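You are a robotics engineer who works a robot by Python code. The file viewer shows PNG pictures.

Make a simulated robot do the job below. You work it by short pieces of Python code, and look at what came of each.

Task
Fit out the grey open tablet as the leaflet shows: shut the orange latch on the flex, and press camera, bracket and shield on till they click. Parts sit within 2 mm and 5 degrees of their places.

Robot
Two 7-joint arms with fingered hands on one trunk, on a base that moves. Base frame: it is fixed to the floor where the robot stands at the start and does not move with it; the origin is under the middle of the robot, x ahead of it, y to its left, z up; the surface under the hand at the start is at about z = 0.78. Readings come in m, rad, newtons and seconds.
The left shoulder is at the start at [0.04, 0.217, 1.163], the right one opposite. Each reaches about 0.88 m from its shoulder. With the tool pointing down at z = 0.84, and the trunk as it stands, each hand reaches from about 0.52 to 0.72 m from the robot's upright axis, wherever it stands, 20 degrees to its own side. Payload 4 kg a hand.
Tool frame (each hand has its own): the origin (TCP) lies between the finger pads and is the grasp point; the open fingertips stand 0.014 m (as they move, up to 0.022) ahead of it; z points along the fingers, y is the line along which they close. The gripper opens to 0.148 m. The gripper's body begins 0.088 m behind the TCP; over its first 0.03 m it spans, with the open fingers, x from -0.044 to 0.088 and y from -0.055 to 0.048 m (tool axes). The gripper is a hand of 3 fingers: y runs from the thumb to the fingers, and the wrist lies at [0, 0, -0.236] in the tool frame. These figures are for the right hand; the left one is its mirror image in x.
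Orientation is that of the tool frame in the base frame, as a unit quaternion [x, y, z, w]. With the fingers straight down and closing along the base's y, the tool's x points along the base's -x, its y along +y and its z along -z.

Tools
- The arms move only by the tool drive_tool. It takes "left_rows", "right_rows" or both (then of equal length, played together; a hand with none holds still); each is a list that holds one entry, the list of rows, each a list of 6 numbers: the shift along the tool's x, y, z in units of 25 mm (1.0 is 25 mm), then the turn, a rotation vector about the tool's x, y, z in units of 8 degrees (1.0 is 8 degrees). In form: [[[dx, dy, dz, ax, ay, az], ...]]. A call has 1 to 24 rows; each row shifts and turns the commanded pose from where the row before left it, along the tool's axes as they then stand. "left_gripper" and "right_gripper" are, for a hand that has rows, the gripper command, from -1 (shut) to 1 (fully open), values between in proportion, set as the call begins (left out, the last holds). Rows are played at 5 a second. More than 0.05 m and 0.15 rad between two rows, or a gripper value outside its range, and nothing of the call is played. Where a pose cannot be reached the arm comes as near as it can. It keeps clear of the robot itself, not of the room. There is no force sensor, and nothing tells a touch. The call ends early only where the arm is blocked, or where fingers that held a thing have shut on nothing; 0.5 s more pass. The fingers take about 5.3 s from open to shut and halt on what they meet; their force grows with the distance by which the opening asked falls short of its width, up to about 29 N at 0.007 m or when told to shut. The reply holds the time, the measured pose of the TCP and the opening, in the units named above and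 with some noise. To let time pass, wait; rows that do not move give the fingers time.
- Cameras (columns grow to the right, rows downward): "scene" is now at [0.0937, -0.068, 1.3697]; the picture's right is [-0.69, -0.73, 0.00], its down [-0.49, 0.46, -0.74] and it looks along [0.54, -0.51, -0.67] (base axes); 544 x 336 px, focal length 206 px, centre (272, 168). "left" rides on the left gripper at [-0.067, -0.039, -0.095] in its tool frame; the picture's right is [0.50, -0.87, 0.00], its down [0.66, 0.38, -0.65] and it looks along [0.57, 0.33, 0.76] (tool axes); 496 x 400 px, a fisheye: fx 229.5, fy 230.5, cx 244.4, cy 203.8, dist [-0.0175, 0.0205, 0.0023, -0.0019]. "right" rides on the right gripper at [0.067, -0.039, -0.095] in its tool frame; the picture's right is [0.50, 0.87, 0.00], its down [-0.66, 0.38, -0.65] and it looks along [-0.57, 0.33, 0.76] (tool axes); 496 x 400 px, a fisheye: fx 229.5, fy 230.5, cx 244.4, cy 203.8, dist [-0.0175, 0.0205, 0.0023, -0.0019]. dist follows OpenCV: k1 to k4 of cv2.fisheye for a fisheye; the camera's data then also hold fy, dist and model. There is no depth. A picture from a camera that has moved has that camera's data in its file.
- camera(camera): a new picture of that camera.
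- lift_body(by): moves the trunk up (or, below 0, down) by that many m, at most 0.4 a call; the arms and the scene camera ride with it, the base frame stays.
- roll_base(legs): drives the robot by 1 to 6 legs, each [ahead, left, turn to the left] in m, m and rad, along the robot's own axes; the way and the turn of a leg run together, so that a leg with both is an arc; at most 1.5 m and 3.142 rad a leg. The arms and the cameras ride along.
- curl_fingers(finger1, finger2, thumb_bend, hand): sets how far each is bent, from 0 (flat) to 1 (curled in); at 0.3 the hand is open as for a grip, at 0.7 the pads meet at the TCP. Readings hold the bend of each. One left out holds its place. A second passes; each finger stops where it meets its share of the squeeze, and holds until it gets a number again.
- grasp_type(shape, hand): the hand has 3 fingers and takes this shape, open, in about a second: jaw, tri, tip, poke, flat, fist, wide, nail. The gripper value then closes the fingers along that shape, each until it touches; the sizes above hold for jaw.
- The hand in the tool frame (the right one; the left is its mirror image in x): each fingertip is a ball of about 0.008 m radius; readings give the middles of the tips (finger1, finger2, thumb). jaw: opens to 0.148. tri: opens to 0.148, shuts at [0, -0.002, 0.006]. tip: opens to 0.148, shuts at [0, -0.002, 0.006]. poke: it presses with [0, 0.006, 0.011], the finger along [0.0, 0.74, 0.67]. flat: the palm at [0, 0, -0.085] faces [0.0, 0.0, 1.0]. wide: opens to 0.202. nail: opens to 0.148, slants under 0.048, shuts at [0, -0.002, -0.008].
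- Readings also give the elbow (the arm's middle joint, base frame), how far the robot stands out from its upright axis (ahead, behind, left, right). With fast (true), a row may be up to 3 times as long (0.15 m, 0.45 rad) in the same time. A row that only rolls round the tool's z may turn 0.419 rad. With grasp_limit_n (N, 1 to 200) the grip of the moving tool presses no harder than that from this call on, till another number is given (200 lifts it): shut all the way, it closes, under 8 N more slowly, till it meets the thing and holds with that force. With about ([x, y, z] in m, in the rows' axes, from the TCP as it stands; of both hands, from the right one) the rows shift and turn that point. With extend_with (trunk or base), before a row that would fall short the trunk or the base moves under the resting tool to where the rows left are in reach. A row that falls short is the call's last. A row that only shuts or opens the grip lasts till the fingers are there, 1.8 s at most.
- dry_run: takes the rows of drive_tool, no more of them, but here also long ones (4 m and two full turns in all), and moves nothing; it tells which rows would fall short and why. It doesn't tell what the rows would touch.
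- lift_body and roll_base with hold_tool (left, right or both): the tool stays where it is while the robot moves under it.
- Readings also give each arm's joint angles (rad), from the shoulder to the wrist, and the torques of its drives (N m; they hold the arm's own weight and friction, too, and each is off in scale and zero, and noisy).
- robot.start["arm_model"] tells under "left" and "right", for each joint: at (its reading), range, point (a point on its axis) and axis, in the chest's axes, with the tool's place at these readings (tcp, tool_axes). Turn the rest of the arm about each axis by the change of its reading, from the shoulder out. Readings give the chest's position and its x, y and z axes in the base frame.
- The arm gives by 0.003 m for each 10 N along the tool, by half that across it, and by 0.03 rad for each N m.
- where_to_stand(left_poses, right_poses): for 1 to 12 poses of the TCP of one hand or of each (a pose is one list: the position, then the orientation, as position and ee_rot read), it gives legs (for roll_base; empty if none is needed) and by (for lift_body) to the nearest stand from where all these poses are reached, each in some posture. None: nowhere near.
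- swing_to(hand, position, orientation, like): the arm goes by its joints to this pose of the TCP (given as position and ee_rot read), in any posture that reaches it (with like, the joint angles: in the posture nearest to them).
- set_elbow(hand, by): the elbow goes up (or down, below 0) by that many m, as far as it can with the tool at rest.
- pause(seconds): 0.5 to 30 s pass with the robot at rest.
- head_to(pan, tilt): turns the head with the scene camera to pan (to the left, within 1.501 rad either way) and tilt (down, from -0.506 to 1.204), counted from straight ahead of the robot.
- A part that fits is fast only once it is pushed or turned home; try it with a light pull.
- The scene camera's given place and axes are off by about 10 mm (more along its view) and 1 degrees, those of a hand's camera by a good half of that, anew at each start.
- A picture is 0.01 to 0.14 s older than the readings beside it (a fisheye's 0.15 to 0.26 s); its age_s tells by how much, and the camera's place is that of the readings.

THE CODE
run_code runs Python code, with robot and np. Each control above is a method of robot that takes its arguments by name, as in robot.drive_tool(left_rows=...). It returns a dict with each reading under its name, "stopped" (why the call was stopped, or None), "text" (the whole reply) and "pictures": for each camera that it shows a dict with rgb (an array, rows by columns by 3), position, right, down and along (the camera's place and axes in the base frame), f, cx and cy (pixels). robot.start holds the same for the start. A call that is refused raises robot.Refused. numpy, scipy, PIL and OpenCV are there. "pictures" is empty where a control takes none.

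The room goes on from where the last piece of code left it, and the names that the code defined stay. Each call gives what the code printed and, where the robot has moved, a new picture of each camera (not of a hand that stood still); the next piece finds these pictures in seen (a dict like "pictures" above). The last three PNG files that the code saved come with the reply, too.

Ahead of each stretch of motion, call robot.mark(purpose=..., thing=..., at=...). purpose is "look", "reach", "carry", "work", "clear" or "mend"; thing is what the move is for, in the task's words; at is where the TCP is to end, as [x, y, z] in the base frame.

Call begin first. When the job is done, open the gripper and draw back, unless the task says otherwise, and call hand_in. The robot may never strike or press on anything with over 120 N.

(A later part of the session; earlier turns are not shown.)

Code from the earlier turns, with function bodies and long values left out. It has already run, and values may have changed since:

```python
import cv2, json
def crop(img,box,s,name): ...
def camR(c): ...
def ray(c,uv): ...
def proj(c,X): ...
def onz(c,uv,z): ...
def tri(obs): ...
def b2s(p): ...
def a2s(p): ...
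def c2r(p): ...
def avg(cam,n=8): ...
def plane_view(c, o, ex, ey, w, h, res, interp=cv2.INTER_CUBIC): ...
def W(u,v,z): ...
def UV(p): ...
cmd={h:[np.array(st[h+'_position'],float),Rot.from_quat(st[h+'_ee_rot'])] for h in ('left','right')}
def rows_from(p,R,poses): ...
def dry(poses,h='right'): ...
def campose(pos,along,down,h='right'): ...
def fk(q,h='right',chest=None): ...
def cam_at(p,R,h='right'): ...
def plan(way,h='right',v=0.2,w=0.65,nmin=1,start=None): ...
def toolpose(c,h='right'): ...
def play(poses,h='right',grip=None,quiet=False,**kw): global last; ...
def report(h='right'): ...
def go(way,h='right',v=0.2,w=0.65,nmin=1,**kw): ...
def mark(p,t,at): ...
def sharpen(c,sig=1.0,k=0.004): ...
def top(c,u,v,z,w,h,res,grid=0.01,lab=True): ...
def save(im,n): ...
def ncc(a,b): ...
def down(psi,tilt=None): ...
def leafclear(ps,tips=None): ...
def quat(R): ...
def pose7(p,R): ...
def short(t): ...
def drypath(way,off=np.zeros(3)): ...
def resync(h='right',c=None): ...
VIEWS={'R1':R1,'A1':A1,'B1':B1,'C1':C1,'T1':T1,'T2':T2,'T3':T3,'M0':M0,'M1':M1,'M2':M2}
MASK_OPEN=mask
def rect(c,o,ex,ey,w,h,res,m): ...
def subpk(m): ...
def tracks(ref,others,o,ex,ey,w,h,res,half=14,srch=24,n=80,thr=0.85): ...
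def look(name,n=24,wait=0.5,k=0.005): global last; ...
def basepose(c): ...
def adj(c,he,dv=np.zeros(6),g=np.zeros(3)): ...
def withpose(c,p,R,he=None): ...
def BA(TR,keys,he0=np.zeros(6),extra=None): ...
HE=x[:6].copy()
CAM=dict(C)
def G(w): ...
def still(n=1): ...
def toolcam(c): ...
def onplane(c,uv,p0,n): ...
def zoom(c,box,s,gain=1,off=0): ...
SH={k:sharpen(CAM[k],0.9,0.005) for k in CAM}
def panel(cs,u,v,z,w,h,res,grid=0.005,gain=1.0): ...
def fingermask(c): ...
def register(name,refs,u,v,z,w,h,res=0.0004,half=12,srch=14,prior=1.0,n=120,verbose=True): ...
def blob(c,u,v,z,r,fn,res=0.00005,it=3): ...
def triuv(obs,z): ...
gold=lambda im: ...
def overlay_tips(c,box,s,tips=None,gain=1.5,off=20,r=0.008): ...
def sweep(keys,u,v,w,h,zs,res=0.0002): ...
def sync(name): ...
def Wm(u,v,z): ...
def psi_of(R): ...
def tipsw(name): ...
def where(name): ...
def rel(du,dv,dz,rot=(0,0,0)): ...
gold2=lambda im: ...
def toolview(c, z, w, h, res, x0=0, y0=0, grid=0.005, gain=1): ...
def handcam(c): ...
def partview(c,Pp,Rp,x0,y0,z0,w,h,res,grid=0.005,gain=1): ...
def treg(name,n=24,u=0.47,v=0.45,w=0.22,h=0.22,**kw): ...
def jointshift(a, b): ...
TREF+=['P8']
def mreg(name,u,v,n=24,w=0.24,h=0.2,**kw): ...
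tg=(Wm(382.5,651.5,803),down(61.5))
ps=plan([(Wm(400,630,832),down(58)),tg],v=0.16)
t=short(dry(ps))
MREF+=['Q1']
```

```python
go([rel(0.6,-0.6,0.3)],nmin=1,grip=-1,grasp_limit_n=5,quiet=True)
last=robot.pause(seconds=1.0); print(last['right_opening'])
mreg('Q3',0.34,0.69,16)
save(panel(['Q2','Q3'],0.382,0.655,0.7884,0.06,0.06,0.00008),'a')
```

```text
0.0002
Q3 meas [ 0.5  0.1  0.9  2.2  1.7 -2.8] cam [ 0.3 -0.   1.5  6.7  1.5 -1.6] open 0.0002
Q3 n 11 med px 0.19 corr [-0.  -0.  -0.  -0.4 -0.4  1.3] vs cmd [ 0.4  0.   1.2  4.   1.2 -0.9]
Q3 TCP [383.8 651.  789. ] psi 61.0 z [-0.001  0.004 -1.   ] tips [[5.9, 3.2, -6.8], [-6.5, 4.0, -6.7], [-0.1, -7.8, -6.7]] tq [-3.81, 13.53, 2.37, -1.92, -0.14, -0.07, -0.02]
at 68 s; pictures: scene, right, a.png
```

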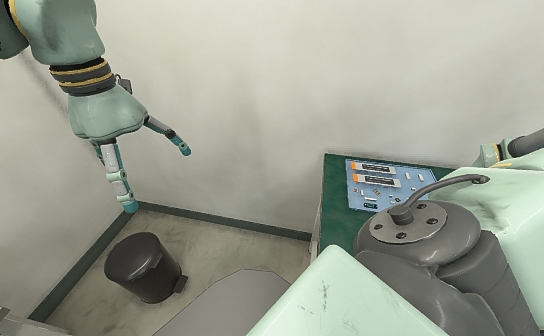

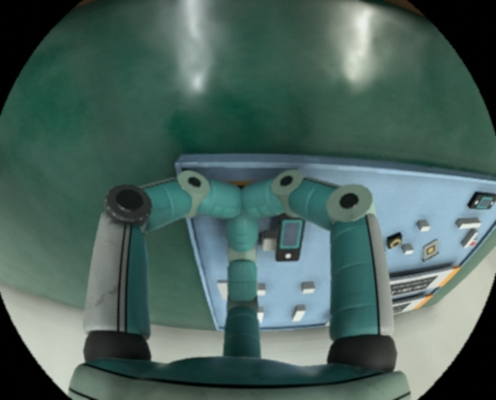

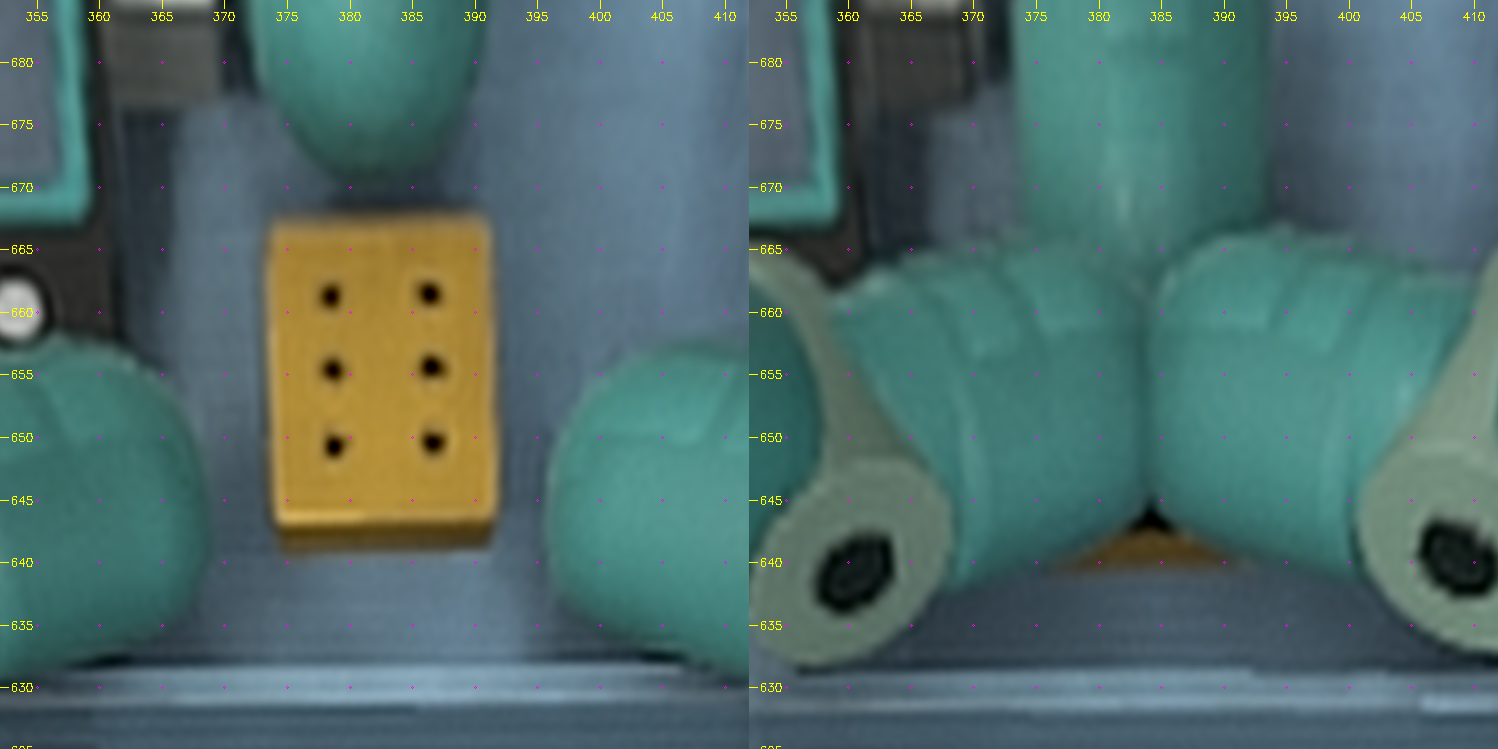

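```python
mark('mend','shield',Wm(382.8,652,785.8))
go([rel(-0.3,0,6)],v=0.03,nmin=1,quiet=True)
play(still(1),grip=G(0.030))
mreg('Q4',0.34,0.69,24)
save(panel(['Q2','Q4'],0.382,0.655,0.7884,0.06,0.06,0.00008),'a')
```

```text
t 70.2 cmd [0.3831 0.651  0.7938] err mm [0.1 0.2 0.3] deg [ 0.13  0.1  -0.16] open 0.0293 q [0.796, 2.049, -2.005, 1.508, -0.96, 0.651, 1.796]
Q4 meas [ 0.   0.3  0.2  2.2  1.7 -2.8] cam [-0.7 -0.5  0.5  4.9  1.9 -2.8] open 0.0294
Q4 n 22 med px 0.36 corr [-0.4  1.3 -0.8 -0.9 -0.7  0.1] vs cmd [-0.8  1.2 -0.4  2.6  1.1 -2.8]
Q4 TCP [382.3 652.2 793.4] psi 60.9 z [-0.001  0.003 -1.   ] tips [[19.4, 12.2, -8.5], [-19.9, 11.4, -8.2], [-0.7, -22.9, -7.9]] tq [-4.19, 14.62, 2.43, -1.83, -0.11, -0.06, 0.06]
at 71 s; pictures: scene, right, a.png
```

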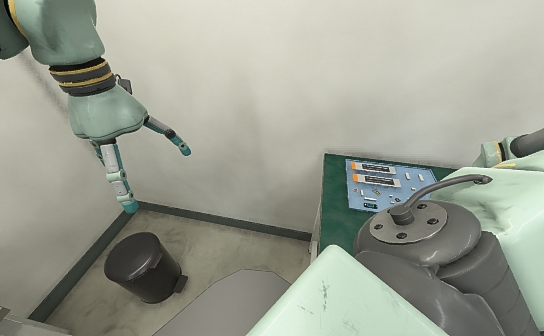

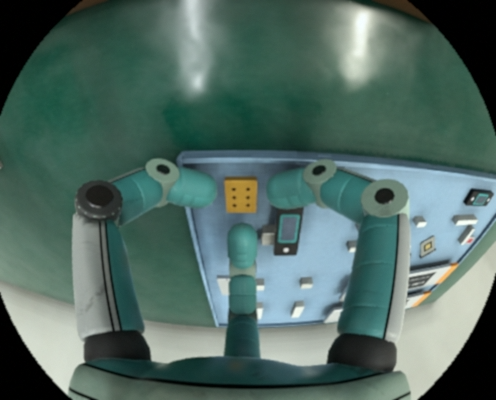

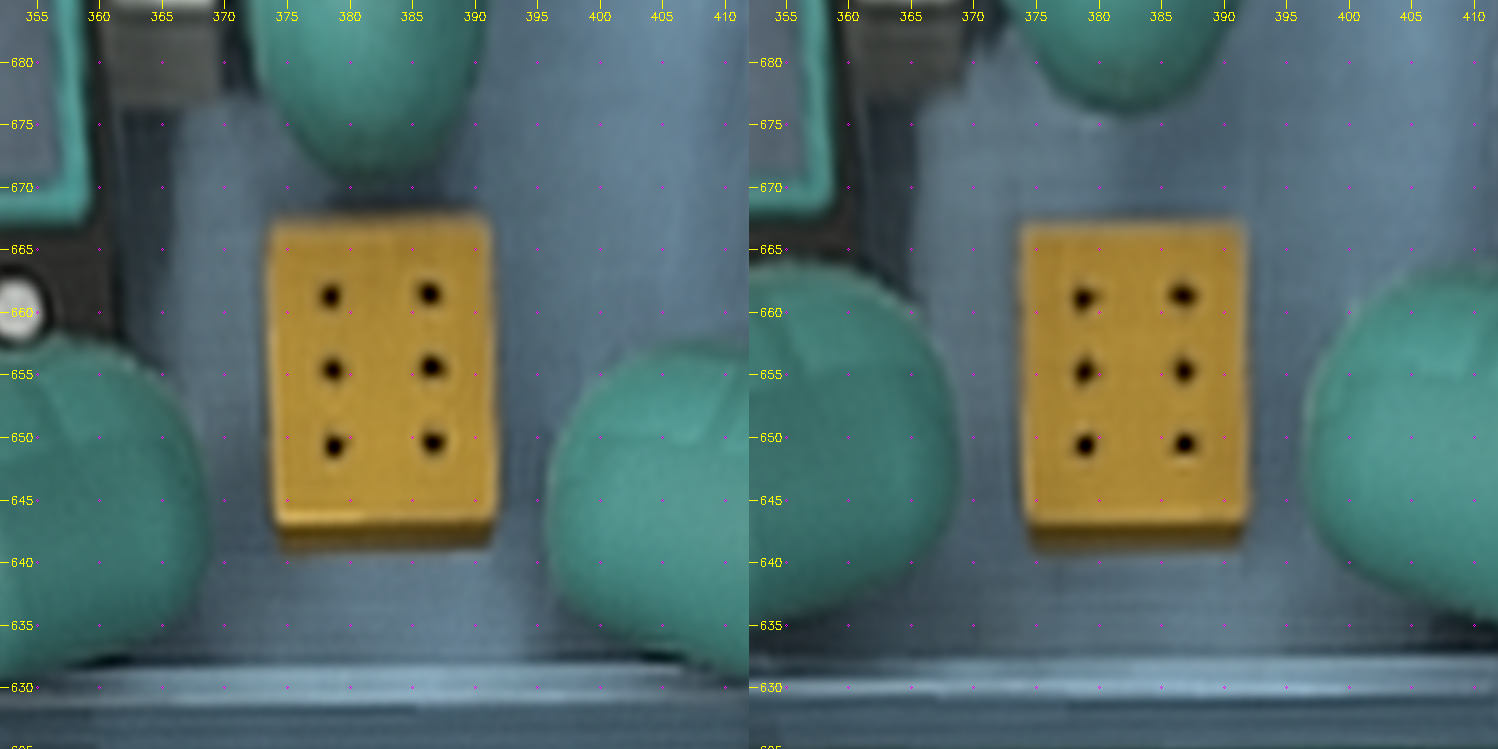

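```python
def exclude(name,u,v,z,ru,rv):
    c=VIEWS[name]
    if 'mask' not in c: c['mask']=fingermask(c)
    cv2.fillPoly(c['mask'],[proj(adj(c,HE),[Wm(u+a*ru,v+b*rv,z) for a,b in [(-1,-1),(1,-1),(1,1),(-1,1)]]).astype(np.int32)],0)
for k in ('M0','M1','M3','N1','N2','Q1','Q2'):
    m=CAM[k].get('mask',MASK_OPEN).copy(); cv2.fillPoly(m,[proj(CAM[k],[Wm(382.7+a*9,655.5+b*12,788) for a,b in [(-1,-1),(1,-1),(1,1),(-1,1)]]).astype(np.int32)],0); CAM[k]['mask']=m
MREF+=['Q2']
register('Q4',MREF,0.30,0.72,0.789,0.36,0.3,res=0.0003,half=12,srch=14,n=300); where('Q4')
MREF+=['Q4']
def mreg(name,n=24,u=0.28,v=0.74,w=0.38,h=0.3,**kw):
    look(name,n); e=register(name,MREF,u,v,0.789,w,h,res=0.0003,half=12,srch=14,n=300,**kw); where(name); return e
dark=lambda im:90-im[...,0]
hs=np.array([blob(CAM['Q4'],0.3828+a*0.004,0.6548+b*0.006,0.7884,0.0022,lambda im:np.median(im[...,0])*0.9-im[...,0]) for a in(-1,1) for b in(-1,0,1)])*1000; print(hs,hs.mean(0))
sync('Q4')
go([(Wm(hs.mean(0)[0]+0.2,hs.mean(0)[1]-3.5,785.8),down(60.8))],v=0.02,nmin=2)
mreg('Q5',16); print(jointshift('Q4','Q5'))
```

```text
Q4 n 42 med px 0.13 corr [ 0.   0.  -0.3  1.5 -1.2  0.6] vs cmd [-0.3 -0.   0.   5.   0.6 -2.3]
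Q4 TCP [382.8 651.  793.8] psi 61.0 z [-0.001  0.005 -1.   ] tips [[19.4, 12.2, -8.5], [-19.9, 11.4, -8.2], [-0.7, -22.9, -7.9]] tq [-4.19, 14.62, 2.43, -1.83, -0.11, -0.06, 0.06]
[[379.3659 648.444 ]
 [379.3211 654.4132]
 [379.1903 660.2479]
 [387.4005 648.6029]
 [387.2737 654.5041]
 [387.2087 660.5556]] [383.2934 654.4613]
t 71.6 cmd [0.3835 0.651  0.7858] err mm [-1.   0.6  0.7] deg [-0.45  0.06  0.14] open 0.0294 q [0.805, 2.028, -2.025, 1.487, -0.951, 0.656, 1.787]
Q5 meas [-0.8  0.7  0.7 -6.2 -1.2  4.3] cam [ 0.3 -0.2  2.1 -2.6 -0.4  4.8] open 0.0294
Q5 n 45 med px 0.11 corr [-0.1  0.2 -0.9 -0.9 -0.4 -1.8] vs cmd [-0.3  0.4  0.5 -5.4 -1.2  2.8]
Q5 TCP [383.2 651.4 786.3] psi 61.0 z [ 0.001 -0.005 -1.   ] tips [[19.4, 12.2, -8.5], [-19.9, 11.4, -8.2], [-0.7, -22.9, -7.9]] tq [-3.47, 14.34, 2.54, -2.28, 0.0, -0.04, -0.02]
[[0.0, -0.2], [0.4, -0.2], [0.2, 0.2]]
at 72 s; pictures: scene, right
```

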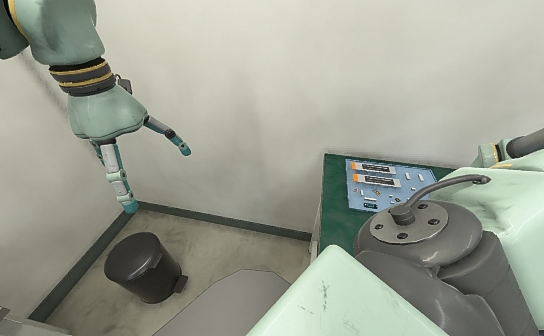

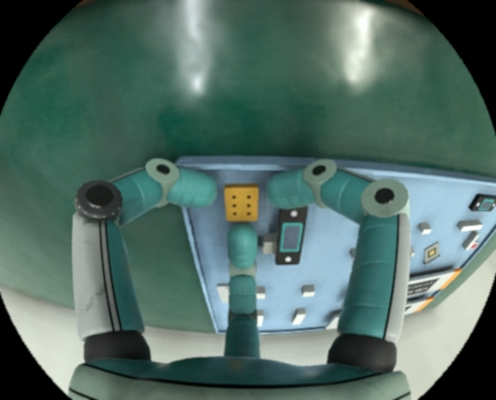

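```python
MREF+=['Q5']
go([rel(0,0,-1.3)],v=0.02,nmin=1)
mreg('Q6',16); print(jointshift('Q4','Q6'))
save(overlay_tips(SH['Q6'],(180,150,310,260),9),'a')
```

```text
t 72.5 cmd [0.3835 0.651  0.7845] err mm [-0.1  1.   1.2] deg [-0.23  0.03  0.25] open 0.0294 q [0.808, 2.026, -2.026, 1.484, -0.949, 0.654, 1.787]
Q6 meas [-0.   1.1  0.9 -6.2 -1.2  4.3] cam [-0.6  1.6  1.7 -3.  -1.3  3.8] open 0.0294
Q6 n 45 med px 0.09 corr [ 0.4 -0.2 -0.7 -0.8  0.3 -0.9] vs cmd [ 0.1  1.1  0.6 -5.4 -0.9  3.2]
Q6 TCP [383.6 652.1 785.1] psi 61.0 z [ 0.001 -0.005 -1.   ] tips [[19.4, 12.2, -8.5], [-19.9, 11.4, -8.2], [-0.7, -22.9, -7.9]] tq [-4.24, 14.15, 2.65, -2.04, -0.13, -0.12, 0.0]
[[0.2, -0.2], [0.4, -0.2], [0.2, 0.2]]
at 73 s; pictures: scene, a.png
```

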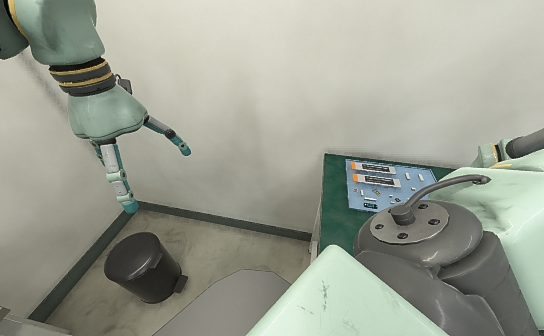

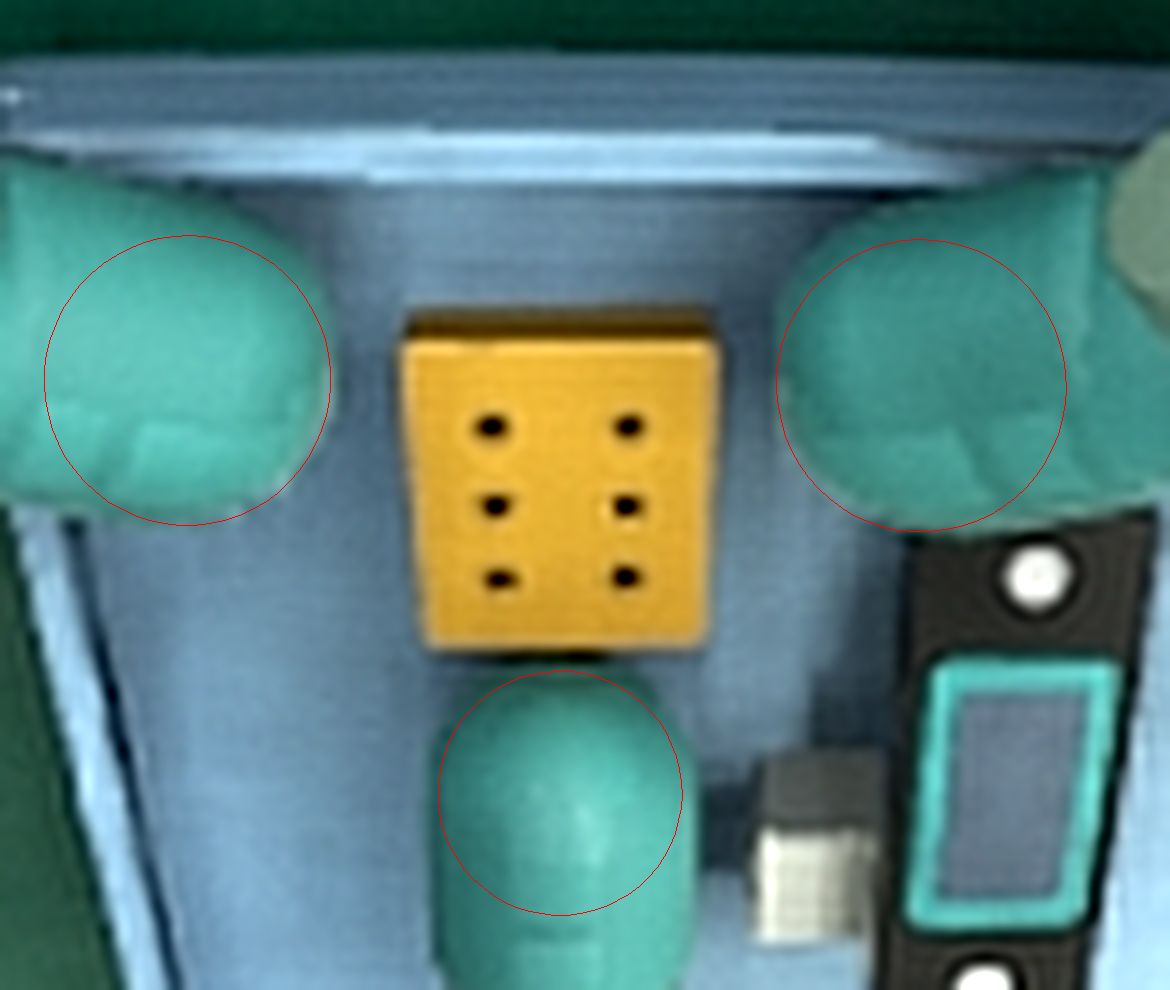

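```python
MREF+=['Q6']
go([rel(0,-0.3,-1.0)],v=0.02,nmin=1)
mreg('Q7',16); print(jointshift('Q4','Q7'))
```

```text
t 73.5 cmd [0.3835 0.6507 0.7835] err mm [1.1 0.7 1.2] deg [-0.36 -0.07  0.25] open 0.0293 q [0.81, 2.025, -2.032, 1.482, -0.948, 0.653, 1.785]
Q7 meas [ 1.2  0.6  1.1 -6.2 -1.2  4.3] cam [-0.   1.3  1.1 -3.4 -1.3  3.6] open 0.0293
Q7 n 47 med px 0.09 corr [ 0.1 -0.  -0.2 -0.2 -1.5  0.5] vs cmd [ 0.7  1.   0.9 -5.  -2.7  4.4]
Q7 TCP [384.1 651.6 784.4] psi 61.1 z [ 0.003 -0.005 -1.   ] tips [[19.4, 12.2, -8.5], [-19.9, 11.4, -8.2], [-0.2, -23.0, -9.0]] tq [-4.27, 13.19, 2.05, -1.62, -0.05, 0.02, 0.03]
[[0.0, -0.2], [0.2, -0.2], [0.8, 0.6]]
at 74 s; pictures: scene
```

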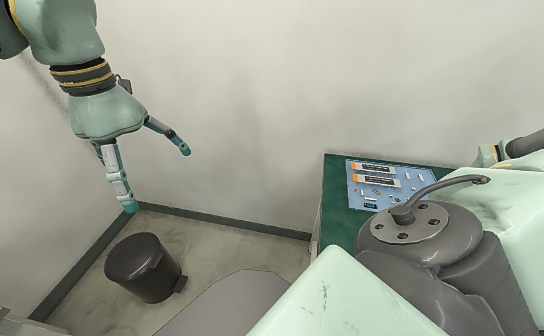

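```python
go([rel(-0.5,0,0.3)],nmin=1,grip=-1,grasp_limit_n=5,quiet=True); print(last['right_opening'],last['right_fingertips'],last['time_s'])
mreg('Q8',16)
save(overlay_tips(SH['Q8'],(180,150,310,260),9),'a')
save(panel(['Q7','Q8'],0.382,0.655,0.7884,0.06,0.06,0.00008),'b')
```

```text
0.0205 [[0.0156, 0.0088, -0.0079], [-0.0164, 0.0086, -0.0092], [0.0003, -0.0186, -0.0081]] 74.9
Q8 meas [-0.6  0.3  1.  -4.   0.5  4.3] cam [ 1.9  0.5  0.9 -1.7 -0.5  3.1] open 0.0203
Q8 n 36 med px 0.09 corr [-0.4  0.  -0.6 -1.4 -0.8 -0.5] vs cmd [ 0.2  0.4  0.4 -4.2 -0.7  3.2]
Q8 TCP [383.2 651.1 784.2] psi 61.0 z [ 0.001 -0.004 -1.   ] tips [[15.6, 8.8, -7.9], [-14.7, 9.9, -8.7], [0.3, -18.6, -8.1]] tq [-4.35, 14.42, 2.41, -2.24, -0.19, -0.12, -0.01]
at 75 s; pictures: scene, right, a.png, b.png
```

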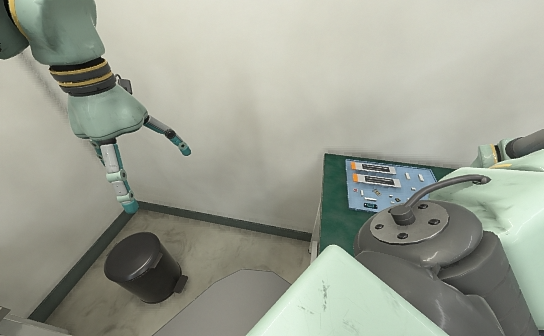

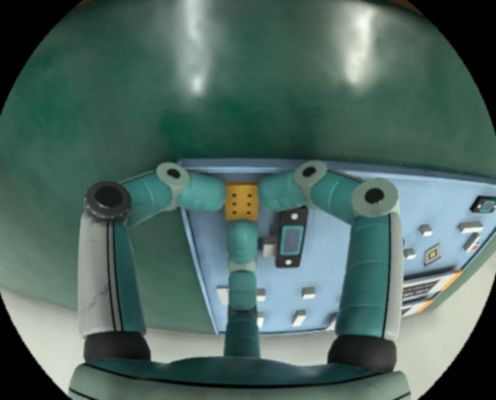

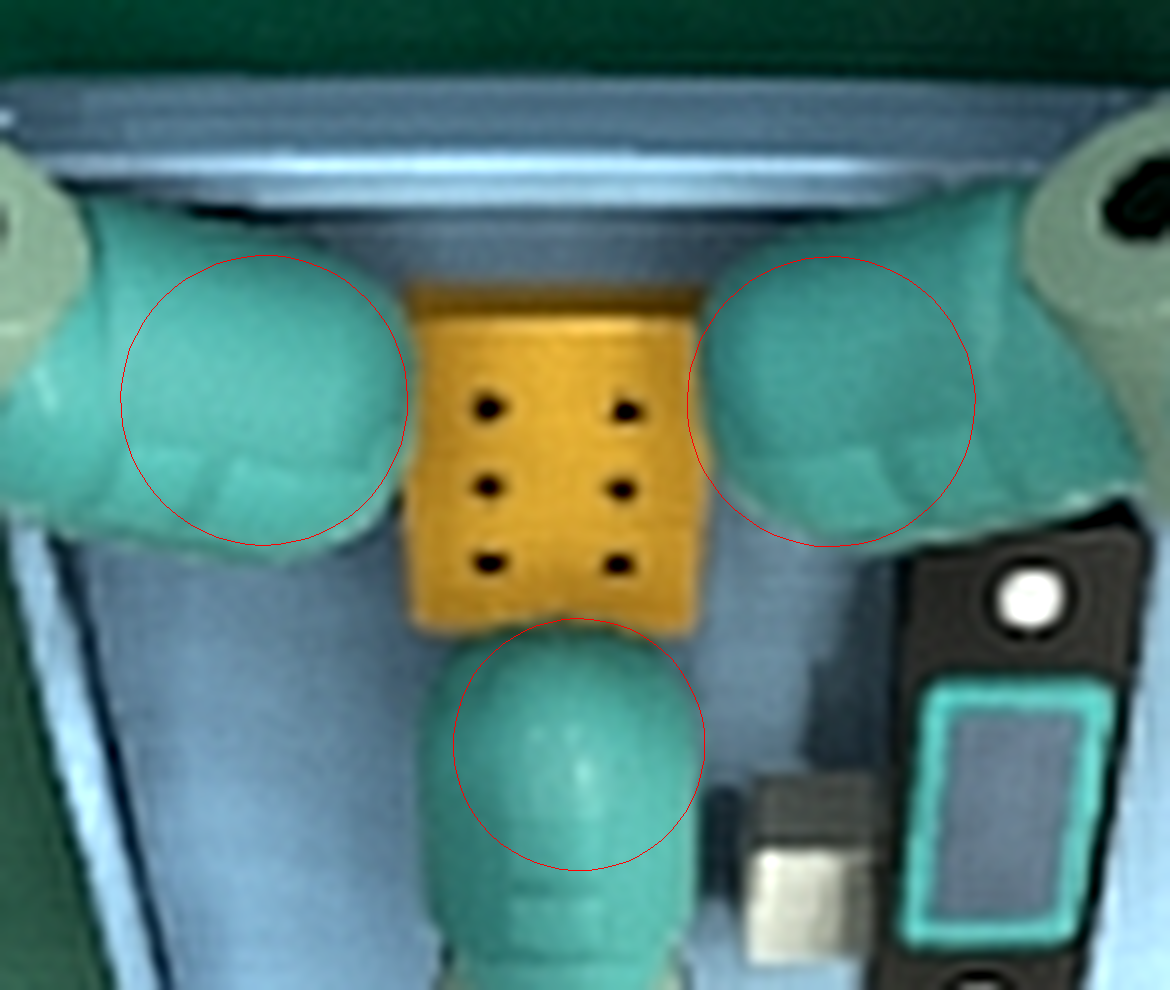

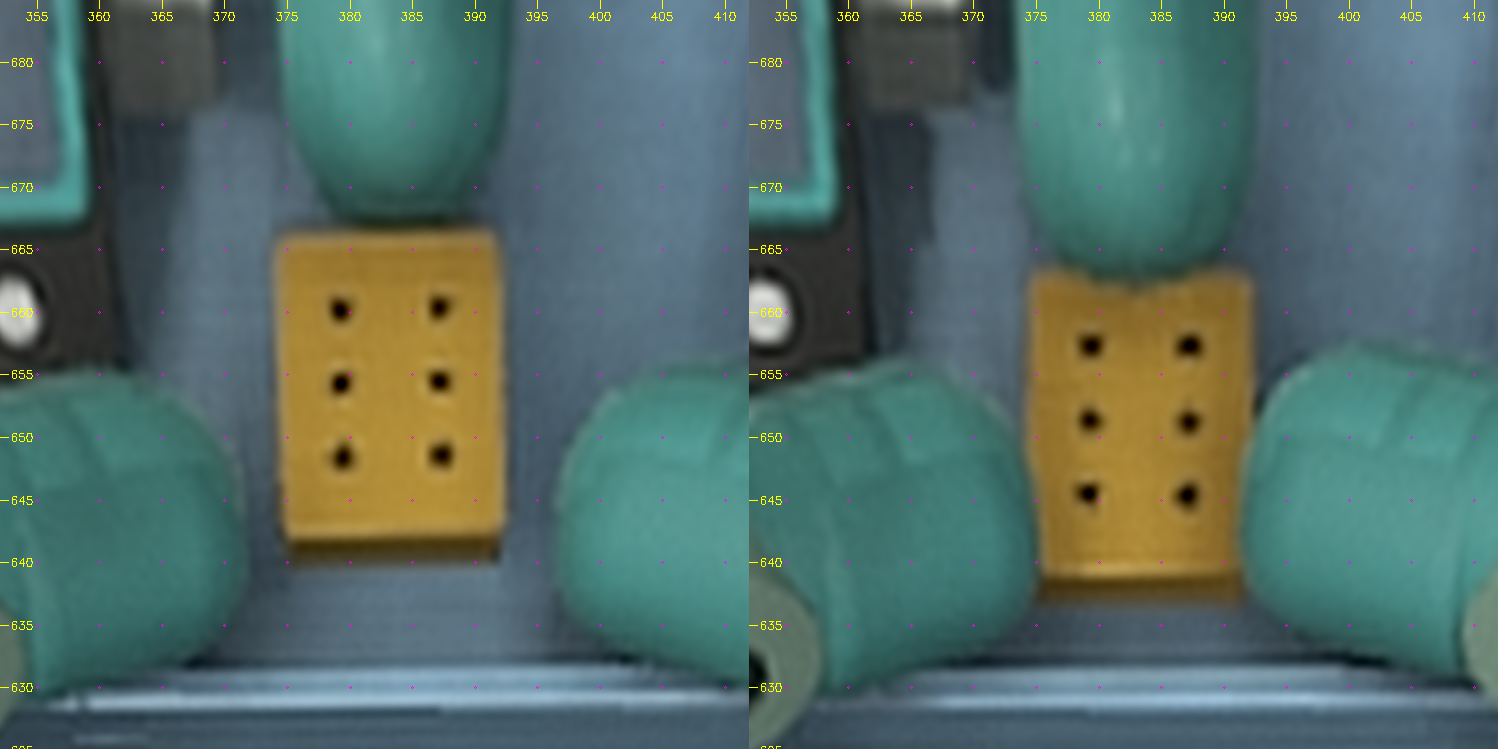

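```python
mark('carry','shield',Wm(479,485,810))
go([rel(0,0,16)],v=0.04,nmin=2)
mreg('Q9',24)
save(np.hstack([toolview(SH[k],0.0042,0.05,0.05,0.00007,0,0) for k in ('Q8','Q9')]),'a')
```

```text
t 76.4 cmd [0.383  0.6507 0.7998] err mm [-0.  1.  0.] deg [-0.23  0.03  0.25] open 0.0202 q [0.773, 2.054, -1.981, 1.504, -0.956, 0.677, 1.784]
Q9 meas [ 0.2  0.6  0.3 -4.   0.5  4.3] cam [-0.3  1.7  0.3 -3.5  1.2  2.5] open 0.0198
Q9 n 47 med px 0.12 corr [ 0.4  0.1 -0.3 -1.3 -1.   2.8] vs cmd [ 0.4  1.2 -0.  -5.  -0.1  6.2]
Q9 TCP [383.4 651.8 799.8] psi 61.2 z [ 0.    -0.005 -1.   ] tips [[15.6, 8.8, -7.9], [-16.3, 8.5, -8.3], [0.3, -18.6, -8.1]] tq [-4.0, 15.36, 2.36, -2.93, -0.08, -0.09, 0.04]
at 77 s; pictures: scene, right, a.png
```

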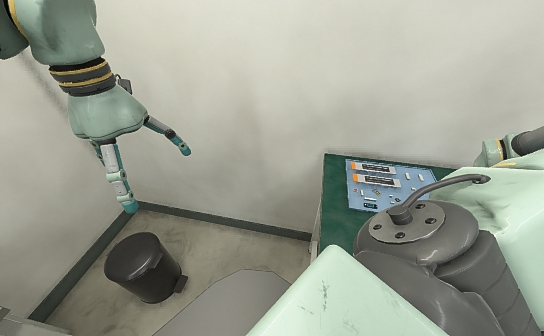

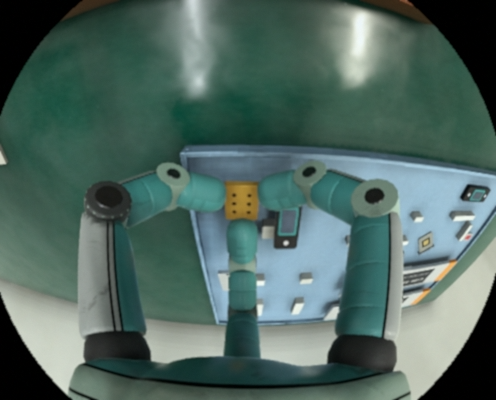

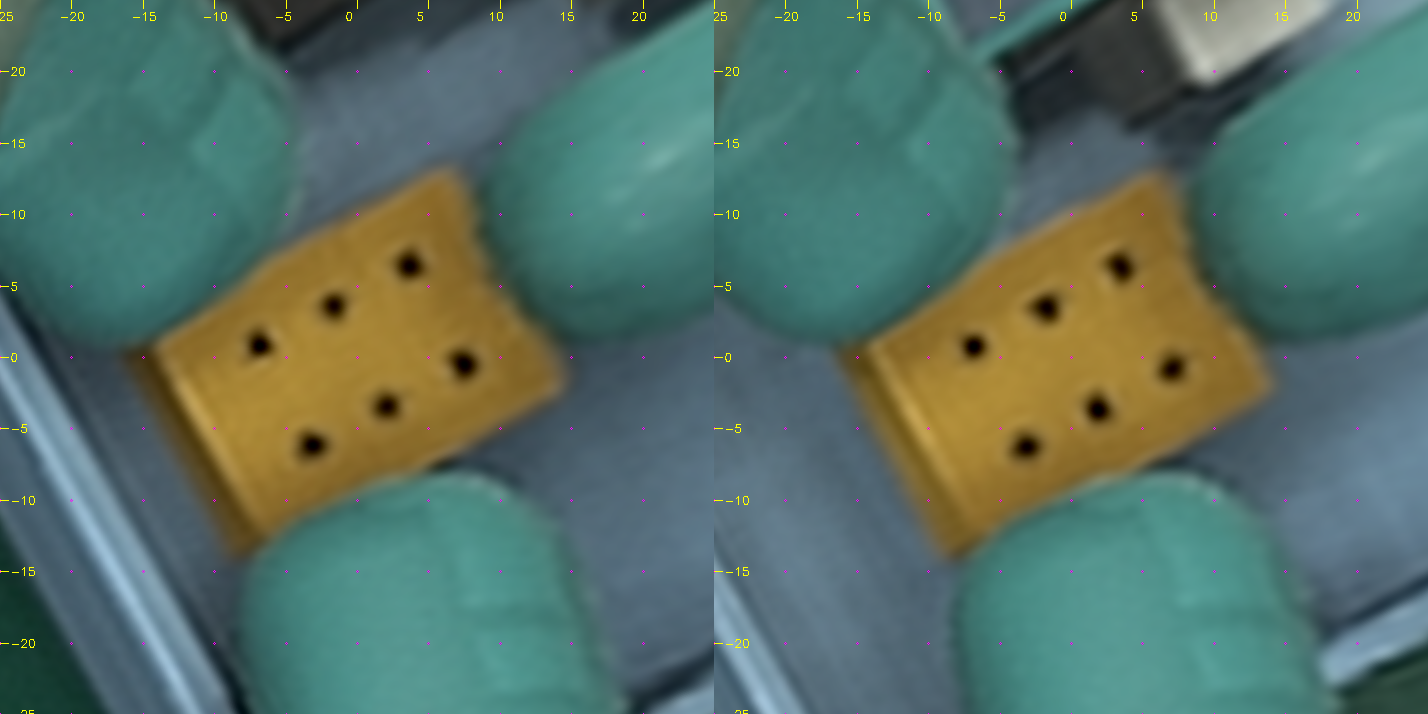

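```python
sync('Q9')
tg=(Wm(479.2,485.1,819),down(61.9))
ps=plan([(Wm(395,630,826),None),(Wm(468,503,832),down(61.9)),tg],v=0.16); print(short(dry(ps)),leafclear(ps).min())
play(ps)
treg('Q10',24,u=0.47,v=0.47,w=0.26)
def holes(c,z,x0=0,y0=0,ang=-62):
    a=np.radians(ang); ex=np.array([np.cos(a),np.sin(a)]); ey=np.array([-np.sin(a),np.cos(a)])
    hs=np.array([blob(c,*(np.array([x0,y0])+ex*i*0.004+ey*j*0.006),z,0.0022,lambda im:np.median(im[...,0])*0.9-im[...,0]) for i in(-1,1) for j in(-1,0,1)])*1000
    dx=(hs[3:].mean(0)-hs[:3].mean(0)); dy=(hs[[2,5]].mean(0)-hs[[0,3]].mean(0))
    print('centre',hs.mean(0).round(2),'dx',np.linalg.norm(dx).round(2),np.degrees(np.arctan2(dx[1],dx[0])).round(1),'dy',np.linalg.norm(dy).round(2),np.degrees(np.arctan2(-dy[0],dy[1])).round(1))
for k in ('Q8','Q9','Q10'): holes(handcam(CAM[k]),0.0042)
save(panel(['Q10'],0.479,0.485,0.8108,0.06,0.06,0.00007,gain=1.3),'a')
```

```text
every row is in reach 0.052
t 79.0 cmd [0.4792 0.4851 0.819 ] err mm [-1.1 -1.   0.6] deg [-0.24 -0.08 -0.49] open 0.0204 q [0.986, 2.419, -2.321, 1.67, -0.983, 0.592, 1.491]
Q10 meas [-1.1 -1.1  0.4 -6.2 -1.2 -8.6] cam [-0.6 -0.9  1.2 -1.2 -0.9 -7.3] open 0.0204
Q10 n 60 med px 0.11 corr [-0.4 -0.9 -0.1 -1.5  0.7  0.9] vs cmd [-1.3 -1.9  0.7 -5.2 -0.4 -7. ]
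Q10 TCP [477.9 483.2 819.7] psi 61.5 z [ 0.    -0.005 -1.   ] tips [[15.6, 8.8, -7.9], [-15.9, 8.6, -7.7], [0.3, -18.6, -8.1]] tq [-10.47, 8.95, 2.9, -1.7, -0.12, -0.05, 0.04]
centre [0.28 0.13] dx 8.01 -61.9 dy 12.06 -62.0
centre [ 0.15 -0.01] dx 8.04 -62.8 dy 11.79 -61.6
centre [ 0.26 -0.21] dx 8.06 -63.7 dy 11.74 -62.4
at 80 s; pictures: scene, right, a.png
```

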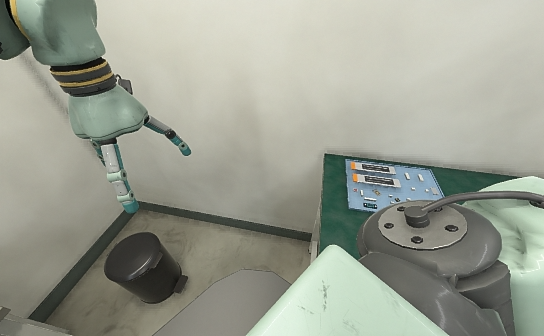

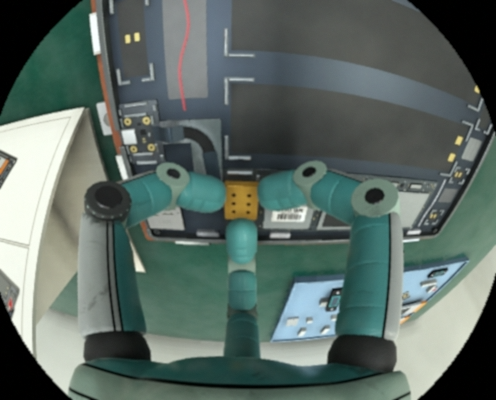

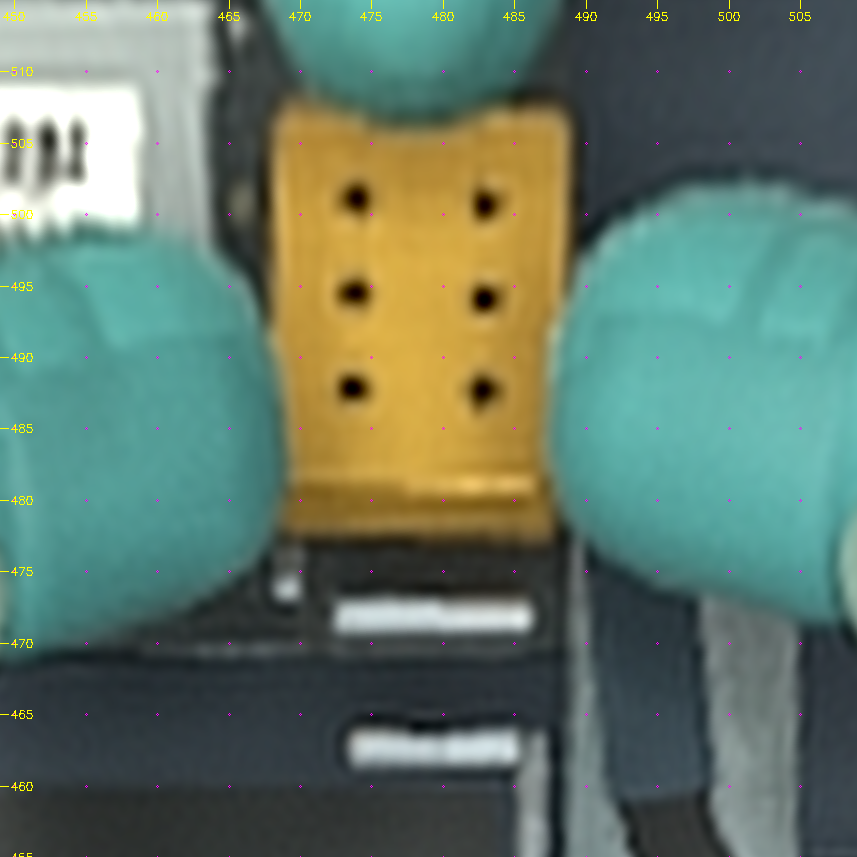

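```python
sync('Q10')
go([(Wm(478.9,484.8,815),down(62.2)),(Wm(478.9,484.8,812),None)],v=0.015)
treg('Q11',24,u=0.47,v=0.47,w=0.26); holes(handcam(CAM['Q11']),0.0042)
save(panel(['Q11'],0.479,0.485,0.8108,0.06,0.06,0.00007,gain=1.5),'a')
```

```text
t 80.7 cmd [0.4789 0.4848 0.812 ] err mm [-0.2  1.2 -0.2] deg [ 0.47  0.06 -0.03] open 0.0204 q [1.021, 2.423, -2.332, 1.66, -1.011, 0.588, 1.494]
Q11 meas [-0.2  1.2 -0.1 10.4  2.7 -0.5] cam [-0.5  1.1 -0.1 12.1  2.5 -1.9] open 0.0204
Q11 n 61 med px 0.11 corr [ 0.  -0.6  0.1 -2.3  0.5  0.9] vs cmd [-0.3  0.5 -0.   9.   3.2 -0.3]
Q11 TCP [478.6 485.3 812. ] psi 62.2 z [-0.003  0.009 -1.   ] tips [[15.6, 8.8, -7.9], [-15.9, 8.6, -7.7], [0.3, -18.6, -8.1]] tq [-10.13, 8.72, 2.8, -1.79, -0.04, -0.07, 0.04]
centre [ 0.29 -0.24] dx 8.06 -63.8 dy 11.63 -62.7
at 81 s; pictures: scene, right, a.png
```

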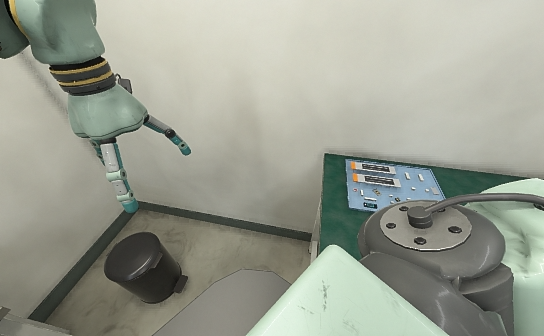

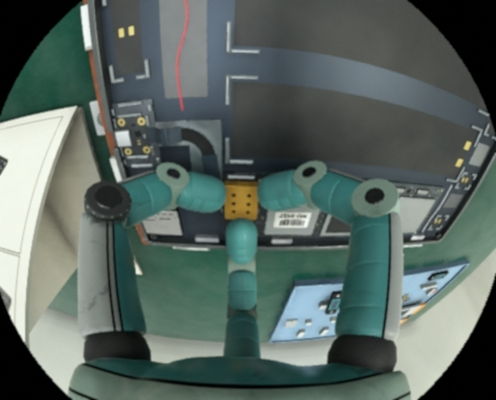

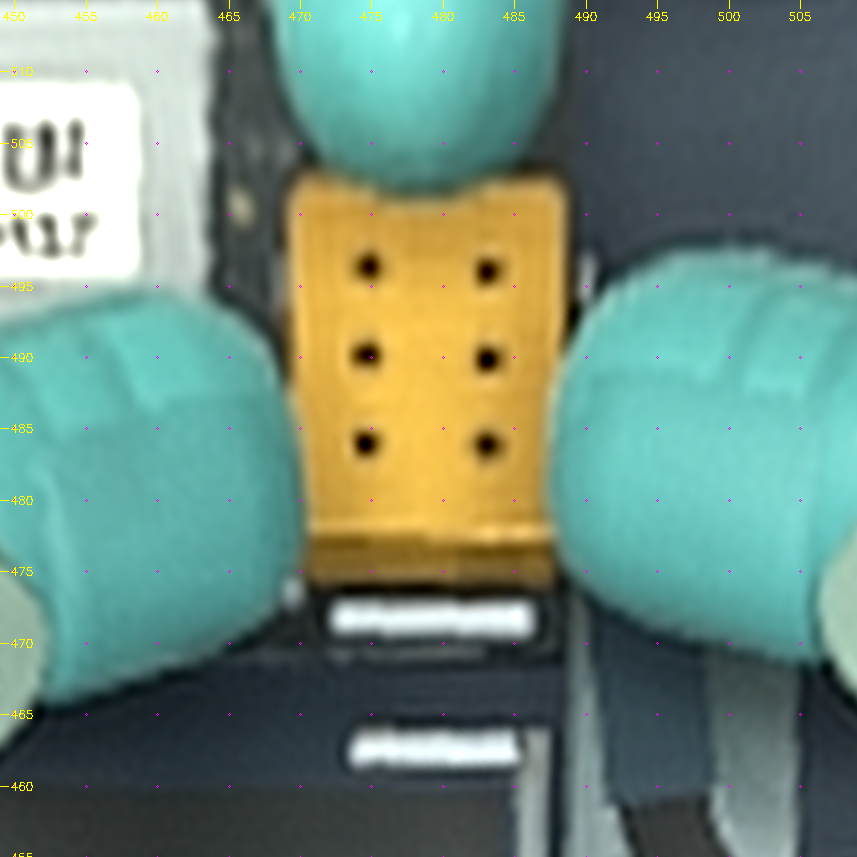

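```python
go([rel(0.4,-0.1,-1.9)],v=0.01,nmin=1)
treg('Q12',16,u=0.47,v=0.47,w=0.26); holes(handcam(CAM['Q12']),0.0042); print(jointshift('Q11','Q12'))
mark('clear','shield',cmd['right'][0])
play(still(1),grip=G(0.027))
treg('Q13',24,u=0.47,v=0.47,w=0.26); holes(CAM['Q13'],0.8124,0.4792,0.4851,0)
save(panel(['Q12','Q13'],0.479,0.485,0.8108,0.05,0.05,0.00007,gain=1.5),'a')
```

```text
t 81.9 cmd [0.4793 0.4847 0.8101] err mm [-0.4  0.7 -0.6] deg [ 0.6   0.16 -0.03] open 0.0209 q [1.025, 2.421, -2.337, 1.658, -1.011, 0.586, 1.494]
Q12 meas [-0.3  0.8 -0.5 10.4  2.7 -0.5] cam [-0.5  0.3  0.8 12.3  2.5 -0.7] open 0.0204
Q12 n 63 med px 0.1 corr [ 0.1 -0.5  0.1 -2.3  0.1 -0.3] vs cmd [-0.3  0.   0.3  9.1  2.7 -0.9]
Q12 TCP [479.  484.7 810.4] psi 62.2 z [-0.003  0.009 -1.   ] tips [[15.6, 8.8, -7.9], [-15.9, 8.6, -7.7], [0.3, -18.6, -8.1]] tq [-10.22, 9.39, 2.74, -1.88, -0.1, -0.08, 0.06]
centre [ 0.33 -0.14] dx 8.08 -63.4 dy 11.64 -62.4
[[0.4, -0.0], [0.2, -0.0], [0.2, 0.2]]
t 83.3 cmd [0.4793 0.4847 0.8101] err mm [-0.1  0.9 -0.8] deg [ 0.6   0.16 -0.03] open 0.0263 q [1.026, 2.421, -2.337, 1.656, -1.011, 0.586, 1.494]
Q13 meas [-0.1  1.  -0.9 10.4  2.7 -0.5] cam [-0.4  0.5  0.4 12.2  2.6 -0.8] open 0.0269
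Q13 n 66 med px 0.11 corr [ 0.1 -0.5  0.2 -2.3  0.3 -0.6] vs cmd [-0.2  0.3 -0.1  9.   2.9 -1.2]
Q13 TCP [479.1 485.  810. ] psi 62.1 z [-0.003  0.009 -1.   ] tips [[17.4, 9.5, -8.3], [-18.7, 10.3, -7.7], [0.0, -20.9, -8.8]] tq [-10.16, 8.09, 2.74, -1.91, -0.12, -0.09, 0.01]
centre [479.36 486.86] dx 8.18 0.5 dy 12.12 0.5
at 84 s; pictures: scene, right, a.png
```

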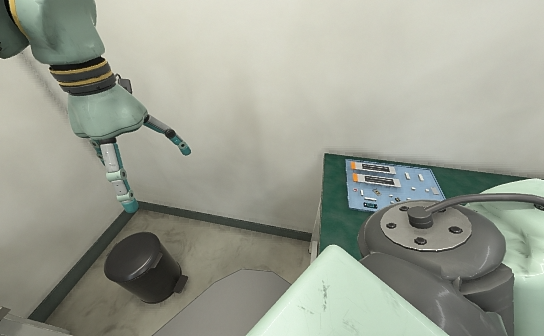

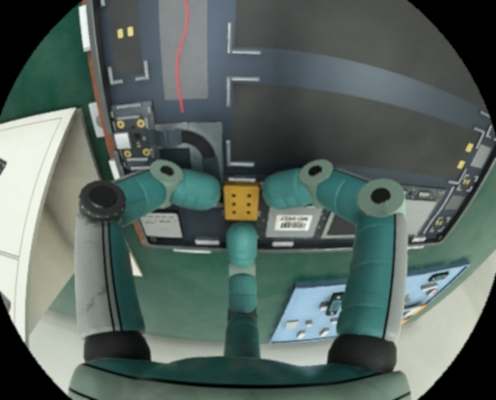

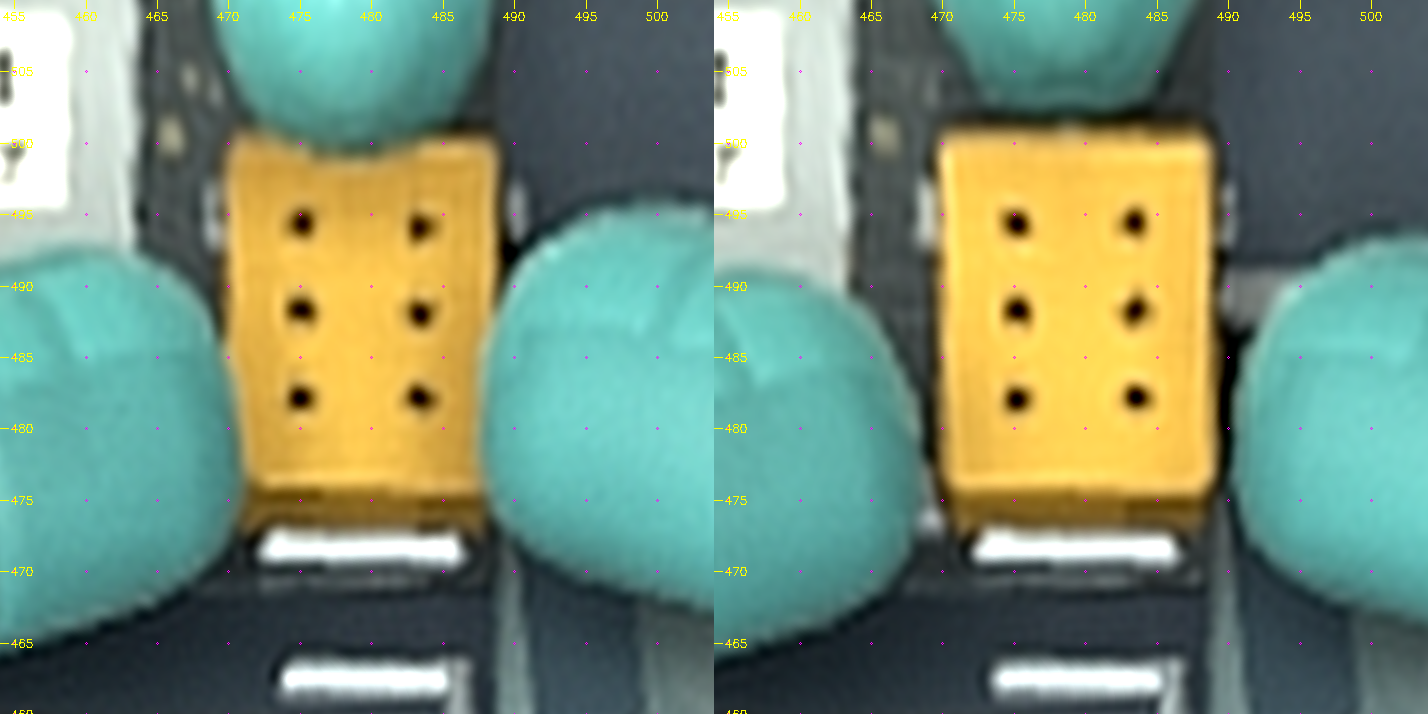

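```python
TREF=['T1','T2','R1','A1','C1','P2','P4','P8','Q10']
def force(r,r0):
    # vertical force on the tool from the change of the first four drive torques
    p,R,pts=fk(r['right_joint angles']); q=np.array(r['right_joint angles']); J=np.array([(fk(q+1e-4*np.eye(7)[i])[0]-p)/1e-4 for i in range(4)])
    dt=np.array(r['right_joint torques'][:4])-np.array(r0['right_joint torques'][:4])
    return -UV(np.linalg.lstsq(J,dt,rcond=None)[0]).round(1)
mark('work','shield',Wm(479.3,485,812.5))
go([rel(0.1,0,8)],v=0.04,nmin=1,quiet=True)
r0=play(still(1),grip=G(0.003),quiet=True); print(r0['right_opening'],r0['right_fingertips'])
go([rel(0,0,-9)],v=0.012)
treg('Q14',16,u=0.47,v=0.47,w=0.26); print(force(last,r0))
save(panel(['Q13','Q14'],0.479,0.485,0.8108,0.05,0.05,0.00007,gain=1.8),'a')
```

```text
0.0043 [[0.0072, 0.0042, -0.0082], [-0.0086, 0.0053, -0.0078], [0.0, -0.0099, -0.0092]]
t 87.4 cmd [0.4794 0.4847 0.8091] err mm [0.  0.6 2. ] deg [ 0.6   0.16 -0.07] open 0.0031 q [1.023, 2.423, -2.335, 1.655, -1.005, 0.59, 1.487]
Q14 meas [ 0.1  0.7  2.  10.4  2.7 -1.2] cam [ 1.6  0.1  2.8 13.4  0.6 -2.7] open 0.0032
Q14 n 78 med px 0.09 corr [-0.3 -0.4  0.4 -1.8 -0.8  0.6] vs cmd [ 0.6  0.   2.8 10.1  0.8 -1.3]
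Q14 TCP [480.  484.7 811.9] psi 62.1 z [-0.001  0.01  -1.   ] tips [[7.8, 5.0, -7.7], [-8.6, 5.3, -7.8], [-0.3, -8.8, -8.2]] tq [-9.42, 7.31, 1.72, -1.39, -0.16, -0.01, -0.01]
[-0.4 -0.2  5.8]
at 88 s; pictures: scene, right, a.png
```

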